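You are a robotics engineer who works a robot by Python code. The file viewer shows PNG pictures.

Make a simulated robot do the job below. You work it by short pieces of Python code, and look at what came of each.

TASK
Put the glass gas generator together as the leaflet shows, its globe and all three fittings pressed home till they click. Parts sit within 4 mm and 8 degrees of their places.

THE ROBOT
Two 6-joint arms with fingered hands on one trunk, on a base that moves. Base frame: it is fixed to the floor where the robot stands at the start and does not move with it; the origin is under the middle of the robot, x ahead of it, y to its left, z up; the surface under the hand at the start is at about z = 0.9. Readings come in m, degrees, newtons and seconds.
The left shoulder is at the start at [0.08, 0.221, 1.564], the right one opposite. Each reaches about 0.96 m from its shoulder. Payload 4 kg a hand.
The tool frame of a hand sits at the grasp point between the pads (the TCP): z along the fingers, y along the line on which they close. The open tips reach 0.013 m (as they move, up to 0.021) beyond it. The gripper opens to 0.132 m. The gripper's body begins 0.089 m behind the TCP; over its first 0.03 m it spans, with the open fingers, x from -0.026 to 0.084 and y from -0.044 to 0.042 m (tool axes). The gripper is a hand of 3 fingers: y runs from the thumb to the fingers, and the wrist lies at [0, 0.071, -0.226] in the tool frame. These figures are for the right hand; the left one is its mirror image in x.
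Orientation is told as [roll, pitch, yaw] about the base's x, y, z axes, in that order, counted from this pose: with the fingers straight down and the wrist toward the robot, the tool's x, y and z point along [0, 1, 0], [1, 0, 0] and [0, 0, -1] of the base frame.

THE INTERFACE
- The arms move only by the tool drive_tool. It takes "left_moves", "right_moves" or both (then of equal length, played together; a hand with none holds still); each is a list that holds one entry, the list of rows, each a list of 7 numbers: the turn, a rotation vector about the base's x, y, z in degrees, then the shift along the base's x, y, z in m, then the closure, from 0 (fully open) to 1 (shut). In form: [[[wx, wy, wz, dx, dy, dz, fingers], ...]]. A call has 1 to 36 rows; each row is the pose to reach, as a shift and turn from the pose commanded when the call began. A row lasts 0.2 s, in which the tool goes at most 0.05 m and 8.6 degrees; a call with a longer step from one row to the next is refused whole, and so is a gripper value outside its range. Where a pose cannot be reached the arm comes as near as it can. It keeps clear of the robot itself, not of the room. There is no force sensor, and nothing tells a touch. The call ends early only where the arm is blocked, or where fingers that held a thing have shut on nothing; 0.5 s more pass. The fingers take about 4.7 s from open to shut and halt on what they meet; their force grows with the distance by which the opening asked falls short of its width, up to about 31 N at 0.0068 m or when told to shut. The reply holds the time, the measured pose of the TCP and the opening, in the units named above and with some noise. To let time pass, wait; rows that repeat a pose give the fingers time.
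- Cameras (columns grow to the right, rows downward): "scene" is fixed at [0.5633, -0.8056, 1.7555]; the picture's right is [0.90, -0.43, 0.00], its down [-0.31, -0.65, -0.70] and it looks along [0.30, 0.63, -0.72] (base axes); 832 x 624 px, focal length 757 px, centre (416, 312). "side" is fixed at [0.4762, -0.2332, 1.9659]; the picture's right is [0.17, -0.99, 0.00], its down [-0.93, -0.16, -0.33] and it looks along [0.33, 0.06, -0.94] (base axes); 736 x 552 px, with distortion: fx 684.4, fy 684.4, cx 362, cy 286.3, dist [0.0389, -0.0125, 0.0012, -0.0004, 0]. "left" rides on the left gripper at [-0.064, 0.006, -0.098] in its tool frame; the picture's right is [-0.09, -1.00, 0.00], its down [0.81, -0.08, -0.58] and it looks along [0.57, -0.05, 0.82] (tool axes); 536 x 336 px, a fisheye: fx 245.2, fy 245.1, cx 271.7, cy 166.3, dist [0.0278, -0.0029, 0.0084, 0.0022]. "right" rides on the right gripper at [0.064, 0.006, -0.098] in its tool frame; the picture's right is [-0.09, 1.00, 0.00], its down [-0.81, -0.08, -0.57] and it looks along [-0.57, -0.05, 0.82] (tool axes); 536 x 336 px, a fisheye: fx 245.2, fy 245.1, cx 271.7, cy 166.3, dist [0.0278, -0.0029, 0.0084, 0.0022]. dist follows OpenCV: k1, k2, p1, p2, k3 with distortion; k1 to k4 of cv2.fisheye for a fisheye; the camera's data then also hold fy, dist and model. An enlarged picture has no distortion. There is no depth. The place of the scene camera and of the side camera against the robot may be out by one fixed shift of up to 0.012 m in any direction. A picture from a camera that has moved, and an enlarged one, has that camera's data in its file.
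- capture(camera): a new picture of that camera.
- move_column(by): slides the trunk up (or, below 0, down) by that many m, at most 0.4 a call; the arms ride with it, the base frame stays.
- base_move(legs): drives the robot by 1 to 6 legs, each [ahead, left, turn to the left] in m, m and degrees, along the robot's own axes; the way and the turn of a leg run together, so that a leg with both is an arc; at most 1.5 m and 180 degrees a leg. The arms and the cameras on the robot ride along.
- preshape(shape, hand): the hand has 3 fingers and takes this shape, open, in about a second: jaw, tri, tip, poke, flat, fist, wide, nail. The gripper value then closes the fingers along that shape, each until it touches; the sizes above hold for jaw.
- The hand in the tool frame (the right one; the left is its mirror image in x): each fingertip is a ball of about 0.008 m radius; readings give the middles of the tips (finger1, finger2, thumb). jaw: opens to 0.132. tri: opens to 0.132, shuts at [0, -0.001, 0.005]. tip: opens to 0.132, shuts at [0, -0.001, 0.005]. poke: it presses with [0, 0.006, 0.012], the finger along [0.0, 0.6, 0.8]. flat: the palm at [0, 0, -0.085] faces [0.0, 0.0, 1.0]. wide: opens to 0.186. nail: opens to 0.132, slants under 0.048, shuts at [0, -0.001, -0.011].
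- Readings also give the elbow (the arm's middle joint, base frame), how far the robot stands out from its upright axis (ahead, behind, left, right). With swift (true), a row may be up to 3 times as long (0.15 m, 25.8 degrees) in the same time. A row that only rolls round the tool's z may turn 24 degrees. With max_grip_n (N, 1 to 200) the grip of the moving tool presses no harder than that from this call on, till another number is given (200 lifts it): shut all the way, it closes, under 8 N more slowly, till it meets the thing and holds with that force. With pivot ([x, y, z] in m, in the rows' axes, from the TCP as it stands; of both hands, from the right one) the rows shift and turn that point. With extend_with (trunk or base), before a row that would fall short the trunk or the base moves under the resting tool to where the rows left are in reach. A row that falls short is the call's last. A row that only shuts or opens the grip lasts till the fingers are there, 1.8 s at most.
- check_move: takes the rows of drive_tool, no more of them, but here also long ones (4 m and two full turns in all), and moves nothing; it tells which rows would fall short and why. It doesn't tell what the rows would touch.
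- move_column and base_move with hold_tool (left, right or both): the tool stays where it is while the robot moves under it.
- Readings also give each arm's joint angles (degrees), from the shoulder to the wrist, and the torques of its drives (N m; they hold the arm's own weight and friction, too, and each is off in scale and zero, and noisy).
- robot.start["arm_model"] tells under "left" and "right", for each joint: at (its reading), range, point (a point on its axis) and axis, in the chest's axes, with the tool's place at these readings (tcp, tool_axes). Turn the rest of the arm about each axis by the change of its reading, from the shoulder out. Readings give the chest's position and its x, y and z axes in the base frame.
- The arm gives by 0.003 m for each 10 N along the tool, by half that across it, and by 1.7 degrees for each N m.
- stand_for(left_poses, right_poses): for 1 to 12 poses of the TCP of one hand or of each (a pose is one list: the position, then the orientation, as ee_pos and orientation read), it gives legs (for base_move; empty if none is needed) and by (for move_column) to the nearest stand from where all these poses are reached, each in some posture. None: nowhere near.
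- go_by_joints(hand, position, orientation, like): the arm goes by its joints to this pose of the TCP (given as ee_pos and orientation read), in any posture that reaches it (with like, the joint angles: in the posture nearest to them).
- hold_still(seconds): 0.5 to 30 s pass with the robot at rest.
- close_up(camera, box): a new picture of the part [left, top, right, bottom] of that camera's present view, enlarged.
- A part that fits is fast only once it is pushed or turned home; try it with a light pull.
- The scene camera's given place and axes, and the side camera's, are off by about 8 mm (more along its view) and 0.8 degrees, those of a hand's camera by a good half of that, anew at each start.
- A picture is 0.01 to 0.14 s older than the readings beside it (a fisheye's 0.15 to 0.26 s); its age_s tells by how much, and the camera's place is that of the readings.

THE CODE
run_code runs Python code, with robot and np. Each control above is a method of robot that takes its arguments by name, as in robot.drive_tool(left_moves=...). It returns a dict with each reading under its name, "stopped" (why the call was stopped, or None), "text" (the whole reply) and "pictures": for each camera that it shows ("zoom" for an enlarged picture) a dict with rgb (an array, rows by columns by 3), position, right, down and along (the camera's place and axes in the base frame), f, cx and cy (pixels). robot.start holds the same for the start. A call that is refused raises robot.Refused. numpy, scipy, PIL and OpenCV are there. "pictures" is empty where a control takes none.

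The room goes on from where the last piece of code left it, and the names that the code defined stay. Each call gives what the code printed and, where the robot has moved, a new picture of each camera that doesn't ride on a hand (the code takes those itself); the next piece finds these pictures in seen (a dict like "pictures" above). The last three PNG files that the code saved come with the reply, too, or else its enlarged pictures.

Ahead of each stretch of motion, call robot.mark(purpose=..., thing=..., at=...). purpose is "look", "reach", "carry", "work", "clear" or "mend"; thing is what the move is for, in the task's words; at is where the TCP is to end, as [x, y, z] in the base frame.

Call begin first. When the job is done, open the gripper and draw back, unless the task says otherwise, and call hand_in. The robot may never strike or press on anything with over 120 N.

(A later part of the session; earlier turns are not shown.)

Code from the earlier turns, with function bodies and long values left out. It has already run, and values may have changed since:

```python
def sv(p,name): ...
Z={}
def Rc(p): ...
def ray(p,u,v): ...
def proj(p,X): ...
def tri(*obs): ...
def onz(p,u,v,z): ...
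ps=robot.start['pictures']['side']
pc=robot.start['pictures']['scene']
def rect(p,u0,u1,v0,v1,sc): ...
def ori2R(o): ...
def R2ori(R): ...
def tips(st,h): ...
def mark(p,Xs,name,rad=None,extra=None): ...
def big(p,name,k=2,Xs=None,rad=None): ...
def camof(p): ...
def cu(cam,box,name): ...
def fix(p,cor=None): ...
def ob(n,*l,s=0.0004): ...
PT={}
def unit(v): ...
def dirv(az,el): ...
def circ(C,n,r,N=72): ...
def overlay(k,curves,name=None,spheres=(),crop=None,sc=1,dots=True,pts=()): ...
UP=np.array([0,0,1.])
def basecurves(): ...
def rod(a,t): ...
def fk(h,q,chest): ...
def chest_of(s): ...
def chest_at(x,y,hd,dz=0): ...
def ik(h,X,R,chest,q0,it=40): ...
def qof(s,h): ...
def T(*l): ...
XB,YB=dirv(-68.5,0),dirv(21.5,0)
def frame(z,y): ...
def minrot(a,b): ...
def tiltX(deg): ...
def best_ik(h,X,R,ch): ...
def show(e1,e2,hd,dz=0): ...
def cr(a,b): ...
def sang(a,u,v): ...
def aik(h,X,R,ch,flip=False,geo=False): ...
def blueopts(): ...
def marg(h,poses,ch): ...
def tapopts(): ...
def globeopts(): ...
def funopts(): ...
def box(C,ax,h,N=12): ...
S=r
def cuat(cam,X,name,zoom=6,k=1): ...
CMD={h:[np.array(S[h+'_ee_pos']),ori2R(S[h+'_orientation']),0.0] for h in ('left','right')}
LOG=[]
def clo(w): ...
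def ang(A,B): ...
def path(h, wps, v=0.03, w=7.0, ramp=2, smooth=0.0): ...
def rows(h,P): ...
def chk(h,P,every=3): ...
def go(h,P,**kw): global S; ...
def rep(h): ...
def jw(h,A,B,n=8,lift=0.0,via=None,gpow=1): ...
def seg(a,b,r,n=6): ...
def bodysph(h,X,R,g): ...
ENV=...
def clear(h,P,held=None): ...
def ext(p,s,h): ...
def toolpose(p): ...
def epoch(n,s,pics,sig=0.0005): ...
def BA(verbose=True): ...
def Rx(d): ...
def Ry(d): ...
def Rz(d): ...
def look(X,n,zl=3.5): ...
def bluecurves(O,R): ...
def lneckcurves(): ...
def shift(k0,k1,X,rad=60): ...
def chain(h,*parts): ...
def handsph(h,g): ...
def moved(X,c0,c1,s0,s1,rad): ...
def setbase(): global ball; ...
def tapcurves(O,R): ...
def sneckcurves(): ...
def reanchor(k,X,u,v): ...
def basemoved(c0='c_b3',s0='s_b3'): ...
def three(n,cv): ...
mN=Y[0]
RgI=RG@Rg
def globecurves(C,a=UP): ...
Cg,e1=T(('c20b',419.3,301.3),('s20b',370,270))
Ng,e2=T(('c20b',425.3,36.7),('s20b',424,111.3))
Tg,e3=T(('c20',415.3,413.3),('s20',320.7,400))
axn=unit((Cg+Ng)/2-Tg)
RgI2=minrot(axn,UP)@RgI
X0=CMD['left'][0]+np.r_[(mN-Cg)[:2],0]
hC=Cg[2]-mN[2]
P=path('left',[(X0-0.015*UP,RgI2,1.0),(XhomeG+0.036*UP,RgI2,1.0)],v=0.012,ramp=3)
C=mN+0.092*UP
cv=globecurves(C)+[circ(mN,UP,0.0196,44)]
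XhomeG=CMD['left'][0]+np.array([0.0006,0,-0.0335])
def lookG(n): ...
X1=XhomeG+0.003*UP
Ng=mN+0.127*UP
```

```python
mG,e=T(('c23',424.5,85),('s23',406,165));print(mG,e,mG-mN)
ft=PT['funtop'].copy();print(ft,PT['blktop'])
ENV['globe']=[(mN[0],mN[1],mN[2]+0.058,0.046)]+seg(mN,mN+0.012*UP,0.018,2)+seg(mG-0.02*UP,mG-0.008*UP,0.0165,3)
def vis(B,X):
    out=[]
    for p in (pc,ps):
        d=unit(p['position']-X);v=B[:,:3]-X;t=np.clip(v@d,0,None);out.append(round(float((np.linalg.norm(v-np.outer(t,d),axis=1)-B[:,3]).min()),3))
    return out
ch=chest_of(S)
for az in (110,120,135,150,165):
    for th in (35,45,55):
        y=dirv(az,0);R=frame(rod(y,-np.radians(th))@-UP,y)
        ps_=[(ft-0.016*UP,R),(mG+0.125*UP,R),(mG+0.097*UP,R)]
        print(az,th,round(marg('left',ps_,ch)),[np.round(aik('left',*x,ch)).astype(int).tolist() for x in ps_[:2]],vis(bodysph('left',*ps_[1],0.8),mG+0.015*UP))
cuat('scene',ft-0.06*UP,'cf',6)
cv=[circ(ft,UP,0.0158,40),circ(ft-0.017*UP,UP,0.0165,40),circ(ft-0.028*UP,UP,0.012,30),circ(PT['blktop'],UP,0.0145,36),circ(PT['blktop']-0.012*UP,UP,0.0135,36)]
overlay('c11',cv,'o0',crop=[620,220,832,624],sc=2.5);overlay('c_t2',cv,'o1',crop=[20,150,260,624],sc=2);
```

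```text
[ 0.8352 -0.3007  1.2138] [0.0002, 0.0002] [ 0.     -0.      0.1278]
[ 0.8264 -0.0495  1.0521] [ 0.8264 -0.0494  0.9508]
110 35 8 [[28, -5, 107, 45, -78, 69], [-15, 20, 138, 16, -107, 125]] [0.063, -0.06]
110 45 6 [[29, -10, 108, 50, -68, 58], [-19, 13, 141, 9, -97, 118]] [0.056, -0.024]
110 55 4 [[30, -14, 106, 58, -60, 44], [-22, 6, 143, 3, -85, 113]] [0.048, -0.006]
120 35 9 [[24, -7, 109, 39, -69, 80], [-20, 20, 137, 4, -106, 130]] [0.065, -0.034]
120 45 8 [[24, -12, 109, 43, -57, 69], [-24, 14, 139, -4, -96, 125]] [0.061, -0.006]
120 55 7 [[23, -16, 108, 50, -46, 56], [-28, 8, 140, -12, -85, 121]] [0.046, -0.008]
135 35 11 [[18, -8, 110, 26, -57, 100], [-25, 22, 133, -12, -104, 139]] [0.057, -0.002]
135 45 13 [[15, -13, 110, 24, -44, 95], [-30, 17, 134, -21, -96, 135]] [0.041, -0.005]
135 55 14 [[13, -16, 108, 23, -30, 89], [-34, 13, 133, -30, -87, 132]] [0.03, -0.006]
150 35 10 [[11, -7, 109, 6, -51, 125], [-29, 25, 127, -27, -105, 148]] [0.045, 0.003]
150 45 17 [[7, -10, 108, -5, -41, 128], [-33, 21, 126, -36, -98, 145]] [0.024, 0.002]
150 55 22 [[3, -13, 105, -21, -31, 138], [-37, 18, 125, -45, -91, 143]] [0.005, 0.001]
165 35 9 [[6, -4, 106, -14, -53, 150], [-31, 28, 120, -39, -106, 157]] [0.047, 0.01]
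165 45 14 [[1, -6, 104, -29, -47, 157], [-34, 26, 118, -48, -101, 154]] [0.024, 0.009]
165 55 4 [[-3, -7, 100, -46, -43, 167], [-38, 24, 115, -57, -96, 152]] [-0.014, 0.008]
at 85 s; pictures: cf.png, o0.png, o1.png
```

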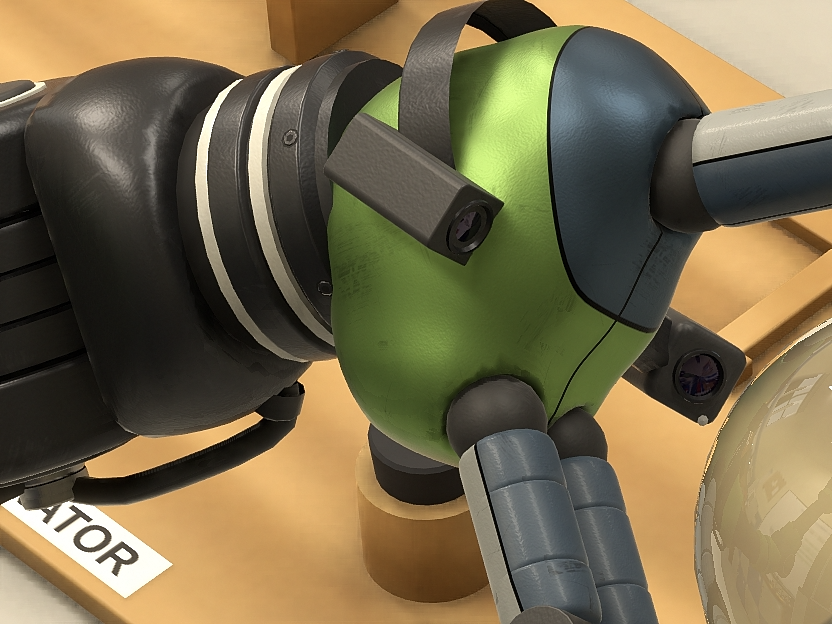

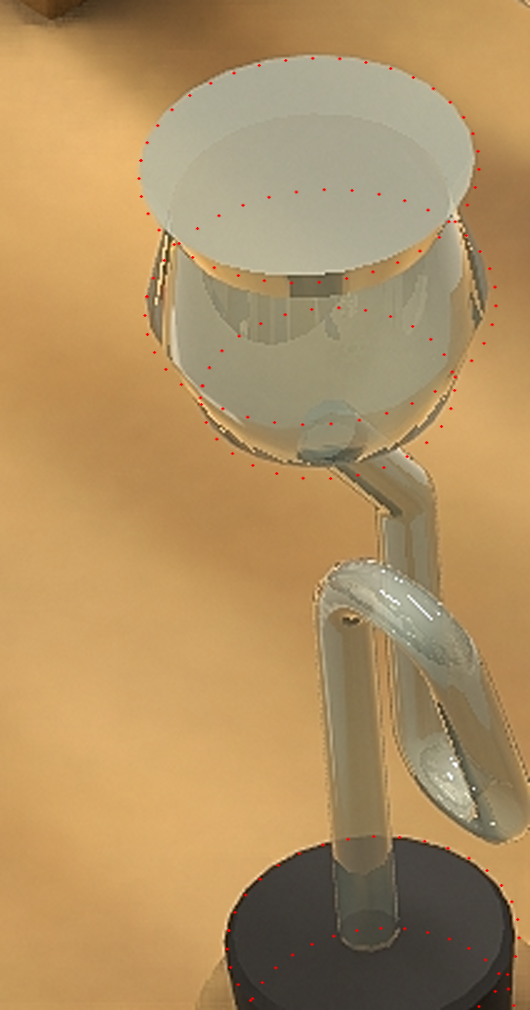

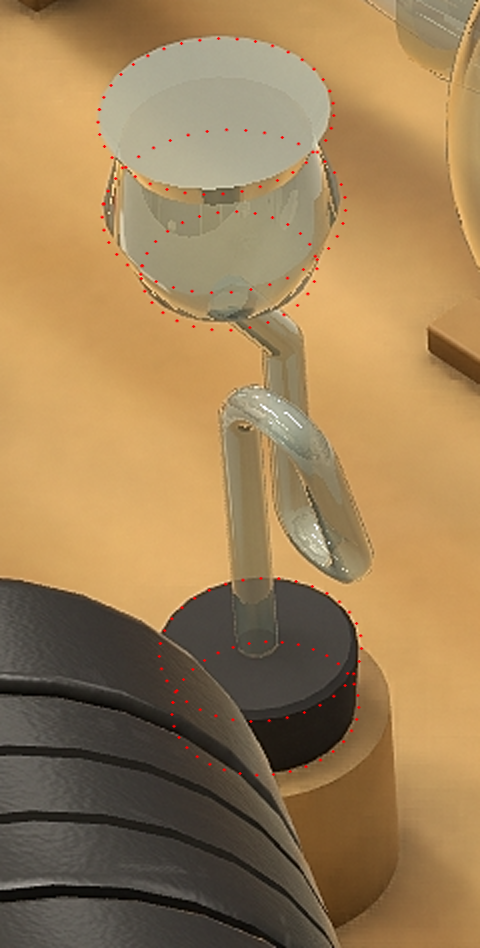

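```python
y=dirv(150,0);Rf=frame(rod(y,-np.radians(45))@-UP,y)@Rx(-2)
cF_t=np.array([0,0.0015,0.0047]);bel=ft-0.0155*UP
OFF=np.array([-0.0006,-0.0012,0.0002])
gF=bel-Rf@cF_t-OFF
preF=gF-0.04*Rf[:,2];wF=clo(0.058)
Xr=XhomeG+0.0005*UP
Pa=[(Xr,RgI2,1.0),(Xr,RgI2,clo(0.12))]
b1=(Xr-0.06*RgI2[:,2]+0.018*UP,RgI2,clo(0.12))
Pb=chain('left',lambda c:Pa,lambda c:path('left',[b1]+jw('left',b1,(preF-0.025*Rf[:,2],Rf,wF),via=0.03*UP-0.03*YB)+[(preF,Rf,wF)],v=0.022,w=6.5))
chk('left',Pb,2);clear('left',Pb[1:2]);clear('left',Pb[1:-3]);clear('left',Pb[6:-3]);clear('left',[(gF,Rf,wF)])
cu('side',[425,135,485,180],'inset');
```

```text
29 rows
0 [ 0.8371 -0.2978  1.1414] [  92.   40. -160.] 1.0 [ 15.  -3.  83. 126. -62. 120.]
2 [ 0.8355 -0.293   1.1428] [  92.   40. -160.] 0.09 [ 16.  -3.  83. 126. -63. 120.]
4 [ 0.8238 -0.2588  1.1529] [  92.   40. -160.] 0.09 [ 21.  -3.  85. 123. -66. 126.]
6 [ 0.8124 -0.2356  1.1597] [  83.   40. -167.] 0.11 [ 26.  -4.  91. 113. -69. 133.]
8 [ 0.8027 -0.225   1.1621] [  67.   38. -179.] 0.16 [ 29.  -3. 100.  98. -72. 142.]
10 [ 0.7949 -0.2135  1.1622] [ 53.  33. 171.] 0.2 [ 29.  -3. 107.  84. -76. 147.]
12 [ 0.7894 -0.2014  1.1602] [ 39.  29. 163.] 0.25 [ 28.  -2. 113.  73. -80. 150.]
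14 [ 0.7857 -0.1881  1.156 ] [ 27.  23. 157.] 0.29 [ 26.  -1. 119.  61. -84. 150.]
16 [ 0.784  -0.1743  1.1497] [ 15.  18. 153.] 0.34 [ 22.  -1. 123.  49. -85. 148.]
18 [ 0.7844 -0.1592  1.1409] [  3.  12. 151.] 0.38 [ 18.  -2. 126.  37. -85. 144.]
20 [ 0.787  -0.1433  1.1299] [ -9.   8. 149.] 0.43 [ 12.  -5. 128.  24. -80. 140.]
22 [ 0.7915 -0.127   1.1168] [-21.   4. 149.] 0.47 [  7.  -7. 127.  11. -73. 137.]
24 [ 0.7982 -0.1094  1.1014] [-34.   1. 150.] 0.52 [  2. -10. 124.  -2. -62. 137.]
26 [ 0.8073 -0.0902  1.0823] [-44.  -1. 151.] 0.56 [ -1. -12. 118. -13. -52. 138.]
28 [ 0.8139 -0.0772  1.068 ] [-45.  -1. 151.] 0.56 [  1. -11. 114. -13. -48. 137.]
every row is in reach
left fingertips at the last pose, as now bent (base frame): [[0.776, -0.043, 1.074], [0.767, -0.057, 1.057], [0.859, -0.099, 1.064]]
{'funnel': (0.049, 0), 'base': (0.013, 0), 'leaflet': (0.152, 0), 'blue': (0.092, 0), 'tap': (0.048, 0), 'globe': (0.012, 0), 'arm': (0.302, 0), 'table': (0.116, 0)}
{'funnel': (0.049, 0), 'base': (0.013, 0), 'leaflet': (0.152, 0), 'blue': (0.092, 0), 'tap': (0.048, 0), 'globe': (0.012, 2), 'arm': (0.302, 24), 'table': (0.116, 0)}
{'funnel': (0.05, 19), 'base': (0.058, 0), 'leaflet': (0.189, 19), 'blue': (0.105, 0), 'tap': (0.117, 0), 'globe': (0.035, 0), 'arm': (0.302, 19), 'table': (0.16, 0)}
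{'funnel': (0.007, 0), 'base': (0.118, 0), 'leaflet': (0.169, 0), 'blue': (0.11, 0), 'tap': (0.184, 0), 'globe': (0.085, 0), 'arm': (0.302, 0), 'table': (0.109, 0)}
at 85 s; pictures: scene, side, inset.png
```

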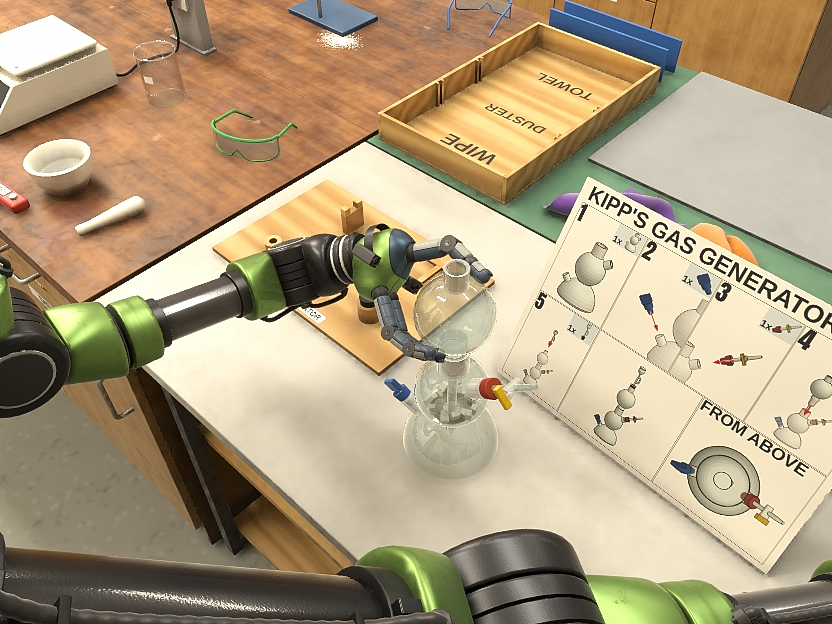

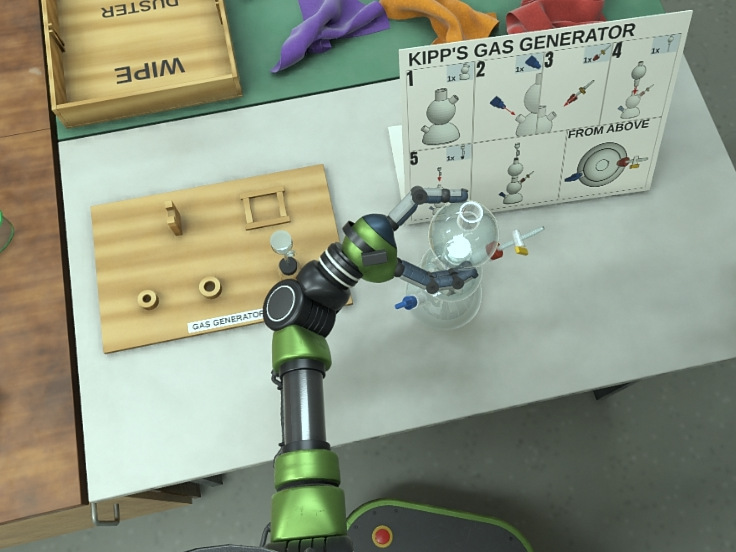

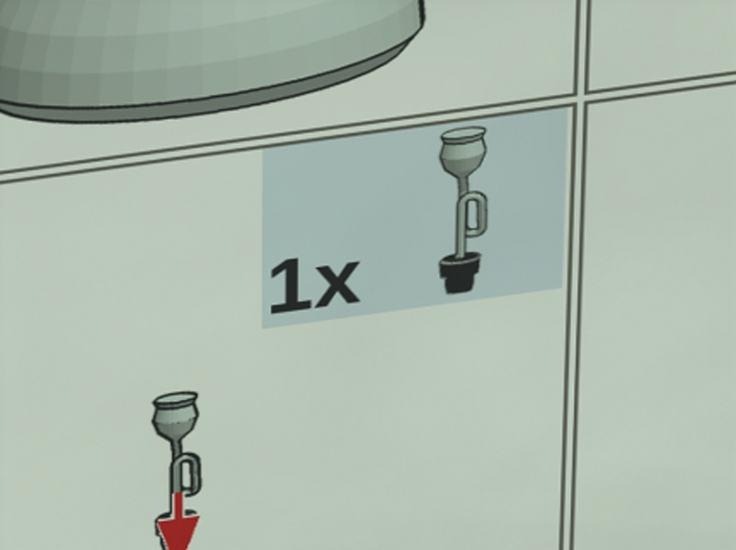

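```python
preF=gF-0.028*Rf[:,2]
Pb=chain('left',lambda c:Pa,lambda c:path('left',[b1]+jw('left',b1,(preF-0.035*Rf[:,2],Rf,wF),via=0.03*UP-0.03*YB)+[(preF,Rf,wF)],v=0.022,w=7))
robot.mark(purpose='clear',thing='globe',at=b1[0].tolist())
go('left',Pb[:2])
assert S['left_opening']>0.112
robot.mark(purpose='reach',thing='funnel',at=gF.tolist())
go('left',Pb[2:]);S24=S
look(bel,'24',2.6)
Xc,Rc_=toolpose('l24');tl=Xc+np.array(S['left_fingertips'])@Rc_.T;print(Xc)
cv=[circ(ft,UP,0.0157,40),circ(PT['blktop'],UP,0.014,36)]
for i,k in enumerate('csl'): overlay(k+'24',cv,'o%d'%i,pts=tl)
```

```text
t 86.5 pos [ 0.8356 -0.299   1.1408] err mm [-1.5 -1.2 -0.6] deg [-0.13  0.3  -0.14] open 0.1196 
  q [ 15.   -3.4  83.6 126.  -62.3 120.1] tau [ 0.33  8.81 11.39  0.56 -0.59  0.23] tips [[-0.012, 0.0684, 0.0049], [0.0119, 0.0678, 0.0065], [-0.0002, -0.0704, 0.0045]]
t 92.2 pos [ 0.8169 -0.0705  1.0594] err mm [-0.9 -0.9 -0.1] deg [ 0.15 -0.1   0.18] open 0.058 
  q [  2.6 -11.5 113.4 -12.  -46.7 135.7] tau [ 0.79  6.92 12.89 -0.28  0.38  0.01] tips [[-0.0121, 0.0365, 0.005], [0.0127, 0.0379, 0.0057], [0.0007, -0.0374, 0.0041]]
[ 0.8154 -0.0713  1.0599]
at 92 s; pictures: scene, side, o0.png, o1.png, o2.png
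```

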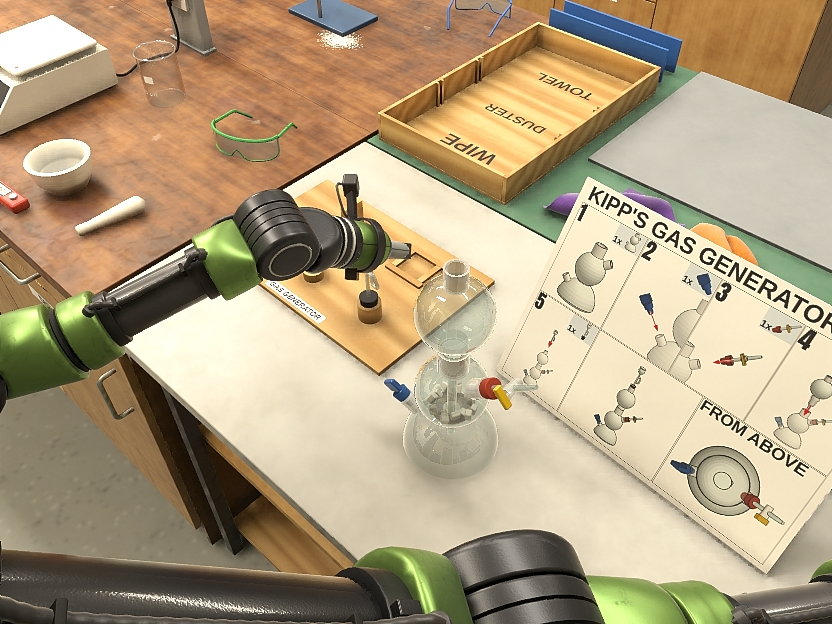

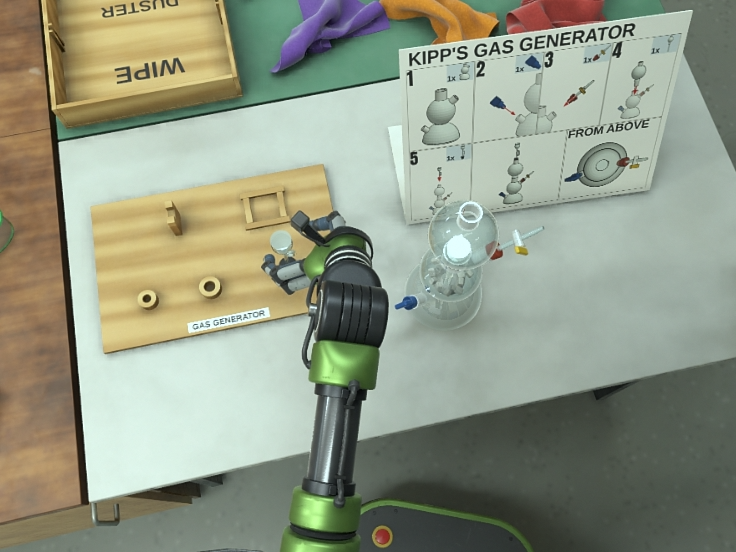

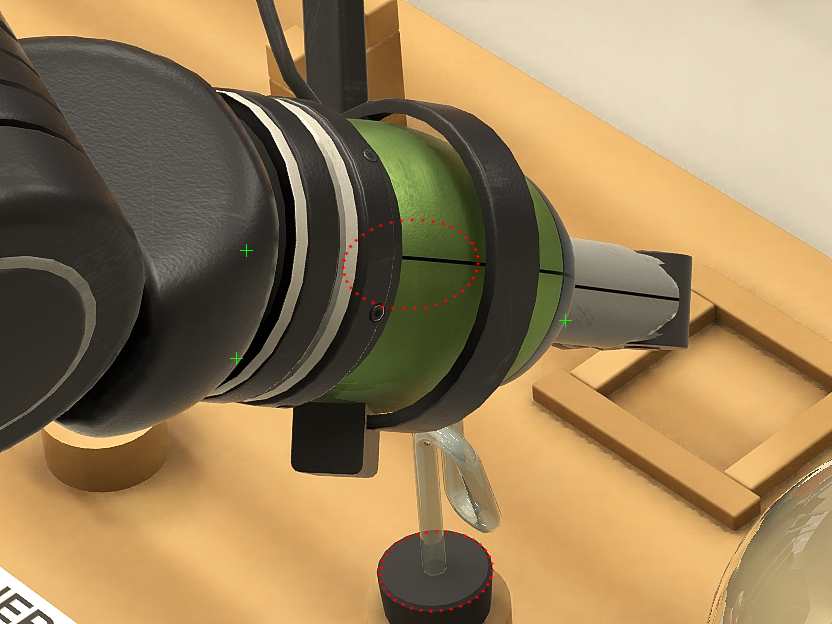

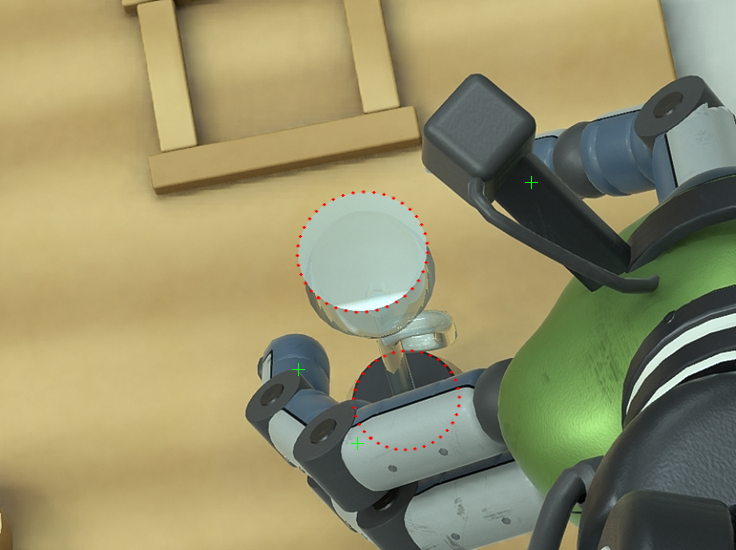

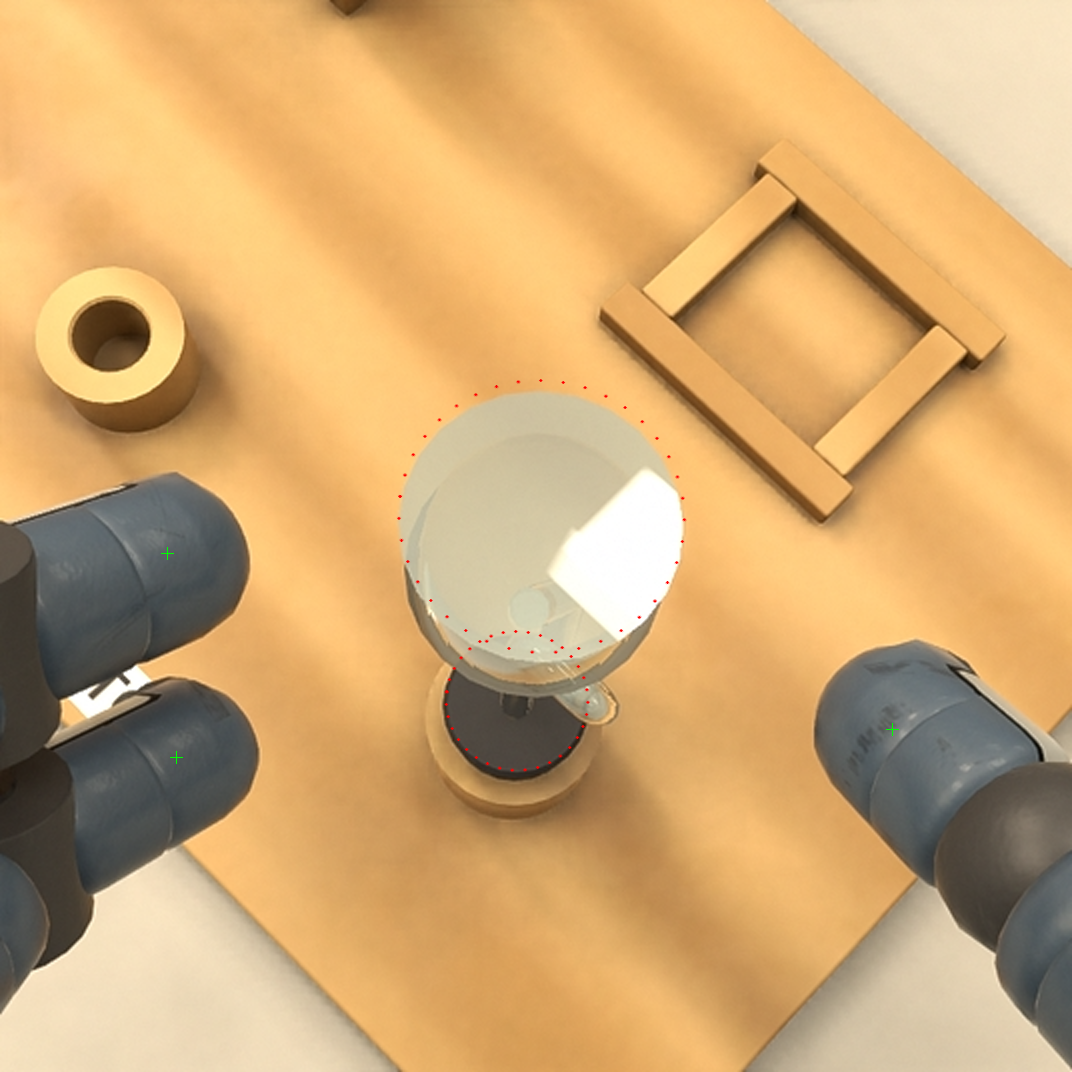

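```python
epoch('f',S24,['l24'],0.0008)
ob('f0',('l24',160,562),('s24',298,365),s=0.0005);ob('f1',('l24',178,762),s=0.0005);ob('f2',('l24',903,732),s=0.0005)
ob('funtop',('l24',542,526));ob('blktop',('l24',514.5,708),s=0.0005)
BA(['f0','f1','f2','funtop','blktop'])
ft=PT['funtop'].copy();bel=ft-0.0155*UP
mid=(PT['f0']+PT['f1'])/4+PT['f2']/2
gF2=CMD['left'][0]+(bel-0.0017*Rf[:,1])-mid;print(gF2-gF);gF=gF2
robot.mark(purpose='reach',thing='funnel',at=gF.tolist())
P=path('left',[(gF-0.008*Rf[:,2],Rf,clo(0.052)),(gF,Rf,clo(0.044))],v=0.008)+[(gF,Rf,1.0)]*2
go('left',P,max_grip_n=22)
cuat('scene',ft-0.08*UP,'c25');cuat('side',bel,'s25');cuat('left',bel,'l25',2.6,2)
cv=[circ(ft,UP,0.0157,40),circ(PT['blktop'],UP,0.014,36)]
for i,k in enumerate('csl'): overlay(k+'25',cv,'o%d'%i)
```

```text
scene [-6.6717  6.0308  3.5533] [-0.3466 -0.5138  0.659 ]
side [-4.3469  7.9123 -1.8182] [-0.4312 -0.0295  0.5156]
left [-0.2979 -1.7389  4.3954] [ 0.0114  0.1358 -0.0689]
right [-2.5431  1.2688  1.3802] [-0.0592 -0.1413 -0.0725]
l [ 0.   0.7 -0.6] [0.05 0.01 0.06]
r [-0.6 -1.2 -0.7] [-0.   -0.01  0.02]
a [ 0.2 -0.4  0.1] [-0.07 -0.02  0.02]
b [ 0.1  0.1 -0.4] [ 0.02 -0.01  0.02]
d [0.3 0.4 0.5] [ 0.01  0.01 -0.03]
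e [-1.  -0.3 -0. ] [-0.    0.04  0.  ]
f [0.6 0.6 0.4] [ 0.02 -0.01  0.01]
blktop [ 0.8262 -0.0495  0.9504] [('c_t2', 0.5), ('s_t3', 0.3), ('l18', 0.4), ('l24', 0.3)]
f0 [ 0.7895 -0.043   1.0663] [('l24', 0.6), ('s24', 0.4)]
f1 [ 0.78   -0.0569  1.0482] [('l24', 0.2)]
f2 [ 0.8502 -0.0865  1.056 ] [('l24', 0.6)]
funtop [ 0.8263 -0.0497  1.0519] [('c_t2', 0.1), ('s_t3', 0.2), ('l24', 0.3)]
cost 50.68785074677602
[ 0.0013  0.0001 -0.0005]
t 95.4 pos [ 0.8263 -0.0528  1.0402] err mm [-1.8 -0.9  1. ] deg [0.03 0.08 0.09] open 0.0261 
  q [  5.6 -10.1 108.7  -9.1 -43.  132.4] tau [-0.41  6.84 12.38 -0.23  0.4  -0.08] tips [[-0.0121, 0.0215, 0.0054], [0.0121, 0.019, 0.0049], [0.0008, -0.02, 0.0027]]
at 95 s; pictures: scene, side, o0.png, o1.png, o2.png
```

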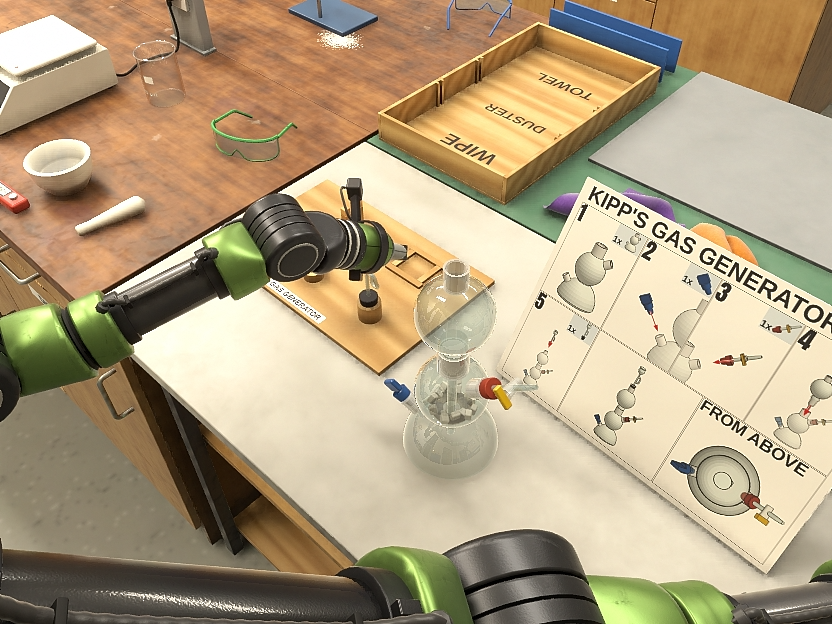

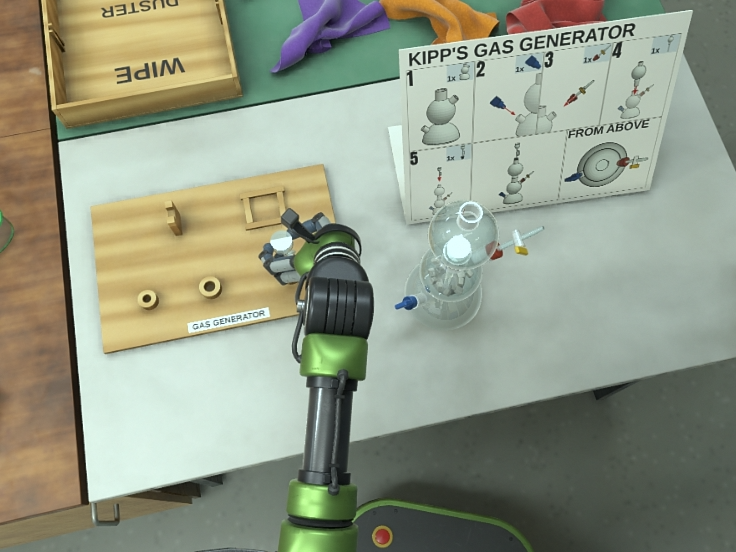

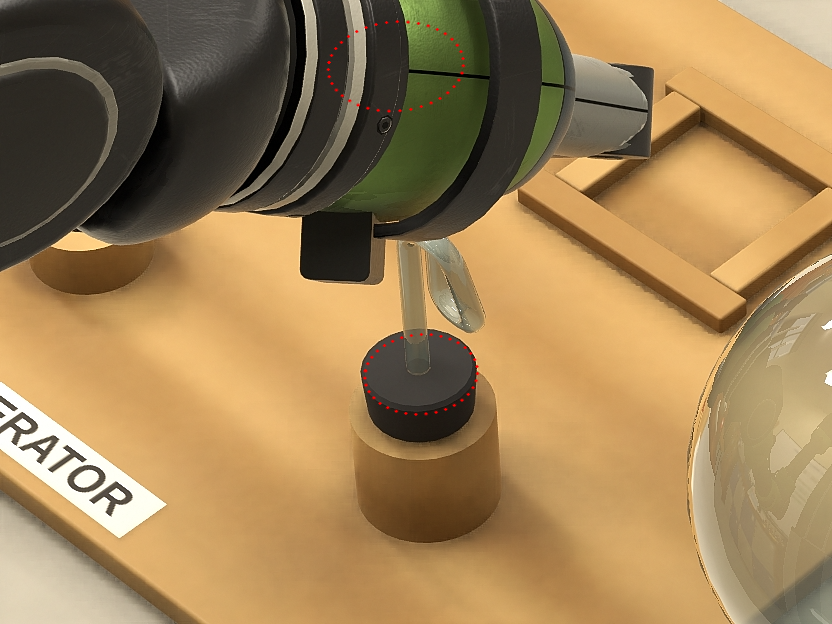

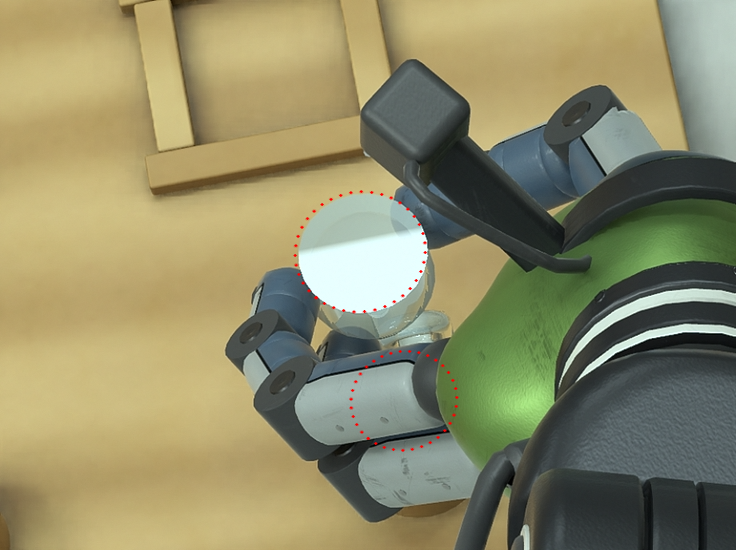

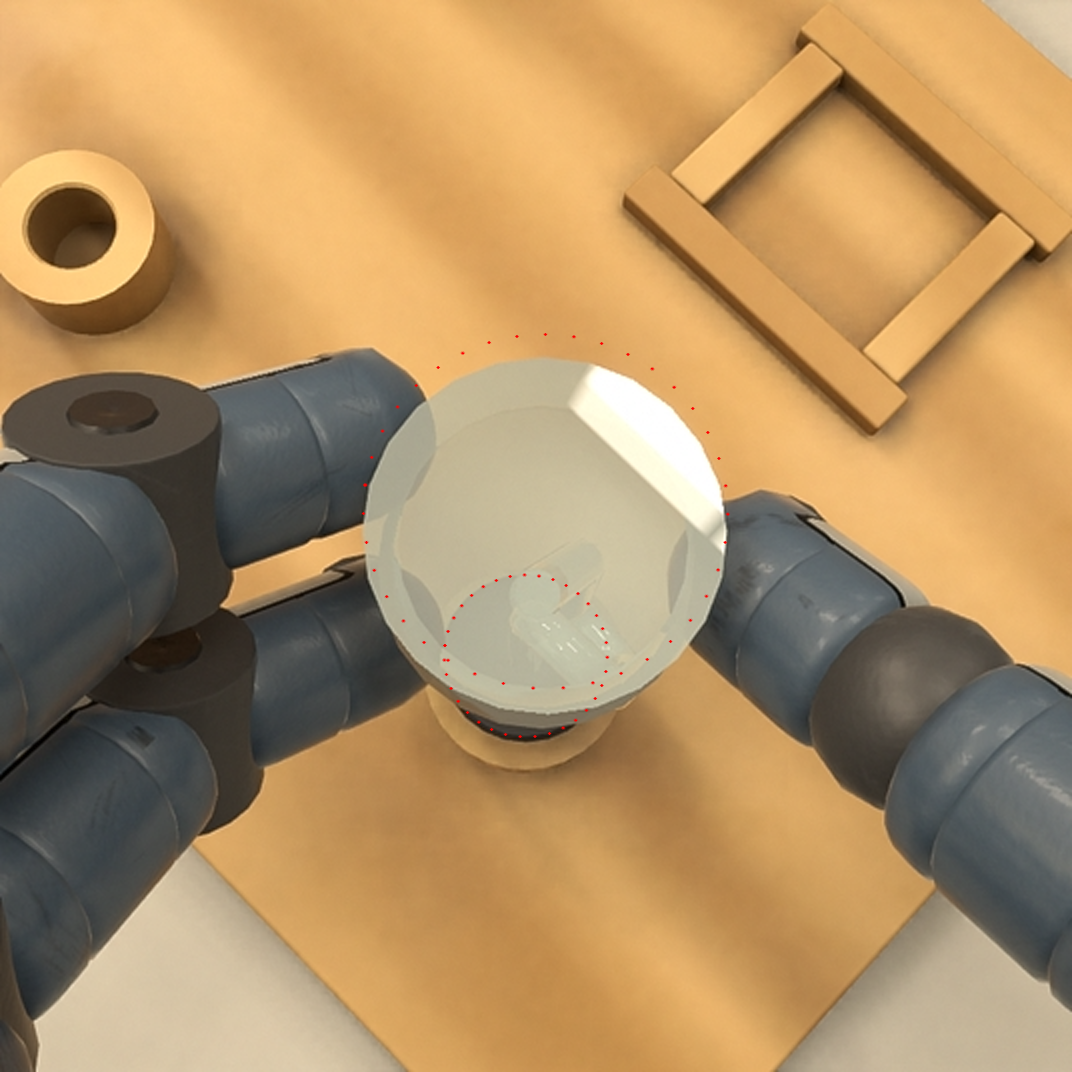

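```python
cuat('scene',mG,'c_g');cuat('side',mG,'s_g')
mG=T(('c23',424.5,85),('s23',406,165))[0];Y=moved(mG,'c23','c_g','s23','s_g',55);print(mG,Y);mG=Y[0]
shF=PT['blktop']-0.0105*UP
oF_t=Rf.T@(shF-gF);RfI=Rz(-1)@Rf
XpreF=mG+0.034*UP-RfI@oF_t
af=Rf.T@UP;heldF=seg(oF_t-0.005*af,oF_t+0.09*af,0.016,10)
ENV.pop('funnel',None)
P=chain('left',lambda c:path('left',[(gF+0.02*UP,Rf,1.0)],v=0.008,ramp=1),lambda c:path('left',[(gF+0.06*UP,Rf,1.0),(np.array([0.85,-0.12,1.25]),Rf,1.0),(np.array([0.85,-0.21,1.355]),RfI,1.0),(XpreF+0.018*UP,RfI,1.0),(XpreF,RfI,1.0)],v=0.024,ramp=3))
chk('left',P,2);clear('left',P,heldF)
```

```text
[ 0.8349 -0.3007  1.2134] (array([ 0.8349, -0.3005,  1.2134]), [0.0, 0.0], 0.73, 0.94)
26 rows
0 [ 0.8281 -0.0519  1.0422] [-45.  -1. 151.] 1.0 [  6.  -9. 108.  -9. -43. 132.]
2 [ 0.8281 -0.0519  1.0561] [-45.  -1. 151.] 1.0 [  6.  -9. 110.  -8. -46. 131.]
4 [ 0.8281 -0.0519  1.0634] [-45.  -1. 151.] 1.0 [  6.  -9. 111.  -8. -47. 131.]
6 [ 0.8291 -0.055   1.0954] [-45.  -1. 151.] 1.0 [  5.  -8. 116.  -8. -52. 131.]
8 [ 0.834  -0.0702  1.1399] [-45.  -1. 151.] 1.0 [  3.  -6. 121. -10. -60. 132.]
10 [ 0.8403 -0.0899  1.1833] [-45.  -1. 151.] 1.0 [ -1.  -2. 125. -12. -68. 134.]
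12 [ 0.8465 -0.1096  1.2266] [-45.  -1. 151.] 1.0 [ -4.   3. 128. -15. -77. 135.]
14 [ 0.8498 -0.1348  1.2667] [-45.  -1. 151.] 1.0 [ -8.   8. 130. -17. -84. 135.]
16 [ 0.85   -0.165   1.3025] [-45.  -1. 151.] 1.0 [-13.  13. 132. -21. -91. 136.]
18 [ 0.8498 -0.1968  1.338 ] [-45.  -1. 151.] 1.0 [-18.  19. 132. -25. -97. 136.]
20 [ 0.8461 -0.237   1.3574] [-45.  -1. 150.] 1.0 [ -24.   22.  130.  -30. -101.  137.]
22 [ 0.8397 -0.2823  1.3604] [-45.  -1. 150.] 1.0 [ -30.   24.  127.  -35. -102.  141.]
24 [ 0.8368 -0.3026  1.3505] [-45.  -1. 150.] 1.0 [ -33.   24.  125.  -37. -100.  143.]
25 [ 0.8367 -0.3029  1.3467] [-45.  -1. 150.] 1.0 [ -33.   23.  125.  -37. -100.  143.]
every row is in reach
left fingertips at the last pose, as now bent (base frame): [[0.824, -0.282, 1.352], [0.817, -0.298, 1.335], [0.854, -0.311, 1.344]]
{'base': (0.119, 0), 'leaflet': (0.173, 0), 'blue': (0.112, 0), 'tap': (0.185, 0), 'globe': (0.085, 0), 'arm': (0.173, 25), 'table': (0.111, 0), 'held-base': (0.141, 25), 'held-leaflet': (0.192, 0), 'held-blue': (0.156, 9), 'held-tap': (0.144, 25), 'held-globe': (0.004, 25), 'held-arm': (0.34, 25), 'held-table': (0.012, 0)}
at 95 s; pictures: scene, side, c_g.png, s_g.png
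```

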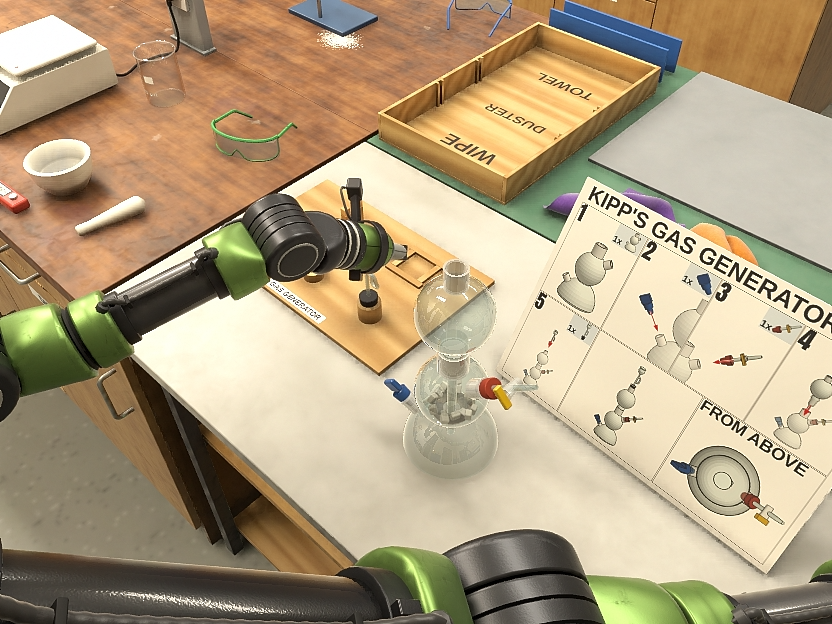

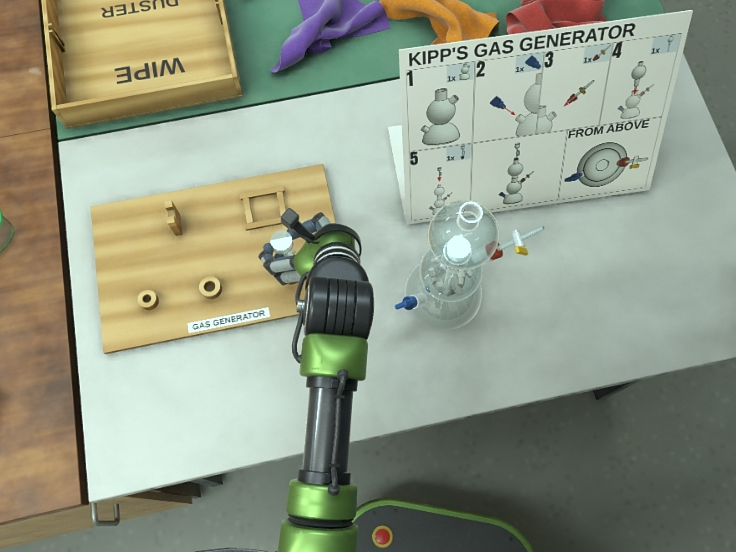

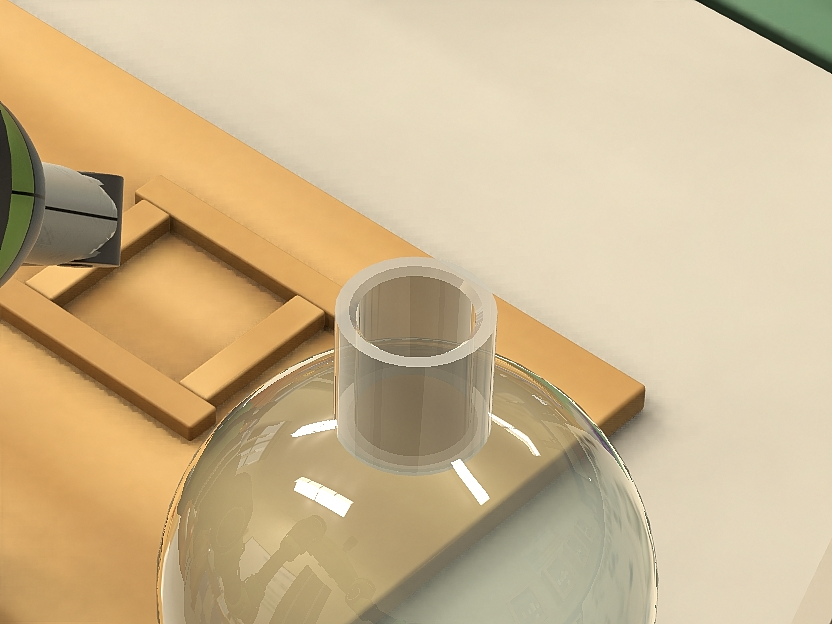

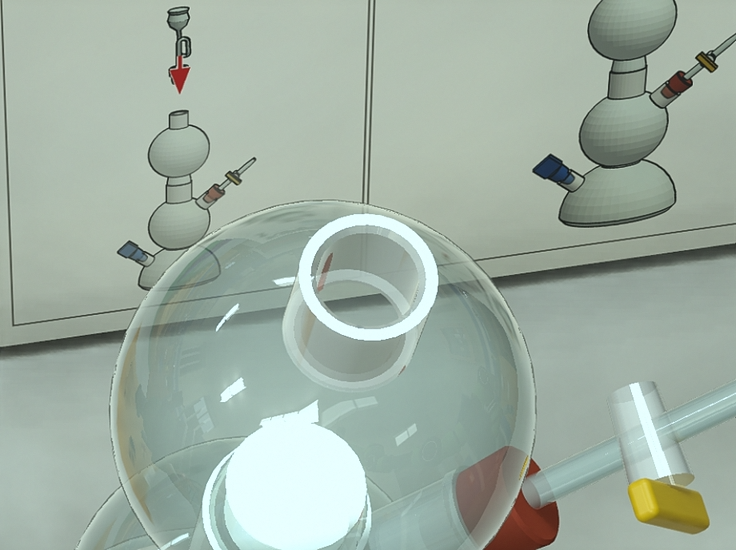

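```python
robot.mark(purpose='carry',thing='funnel',at=(mG-RfI@oF_t).tolist())
go('left',P);S26=S
def funcurves(O,a=UP): return [circ(O+0.112*a,a,0.0157,40),circ(O+0.0105*a,a,0.014,36),circ(O,a,0.013,36),circ(O-0.015*a,a,0.008,24)]
def lookF(n,h):
    cuat('scene',mG+0.03*UP,'c'+n);cuat('side',mG+(h+0.045)*UP,'s'+n,5.5);cuat('left',mG+(h+0.08)*UP,'l'+n,4,2)
    cv=funcurves(mG+h*UP)+[circ(mG,UP,0.0142,36)]
    for i,k in enumerate('csl'): overlay(k+n,cv,'o%d'%i,spheres=[(mG-0.069*UP,0.0455)] if k=='l' else [],sc=1 if k=='l' else 1.5)
lookF('26',0.034)
```

```text
t 101.7 pos [ 0.8359 -0.3043  1.3485] err mm [-0.8 -1.4  1.8] deg [0.04 0.31 0.19] open 0.0253 
  q [ -33.7   23.4  126.1  -37.3 -100.8  143.4] tau [ 0.52 15.46  8.38 -0.18  0.33 -0.16] tips [[-0.0119, 0.0198, 0.0045], [0.012, 0.0175, 0.0048], [0.0008, -0.02, 0.0027]]
at 102 s; pictures: scene, side, o0.png, o1.png, o2.png
```

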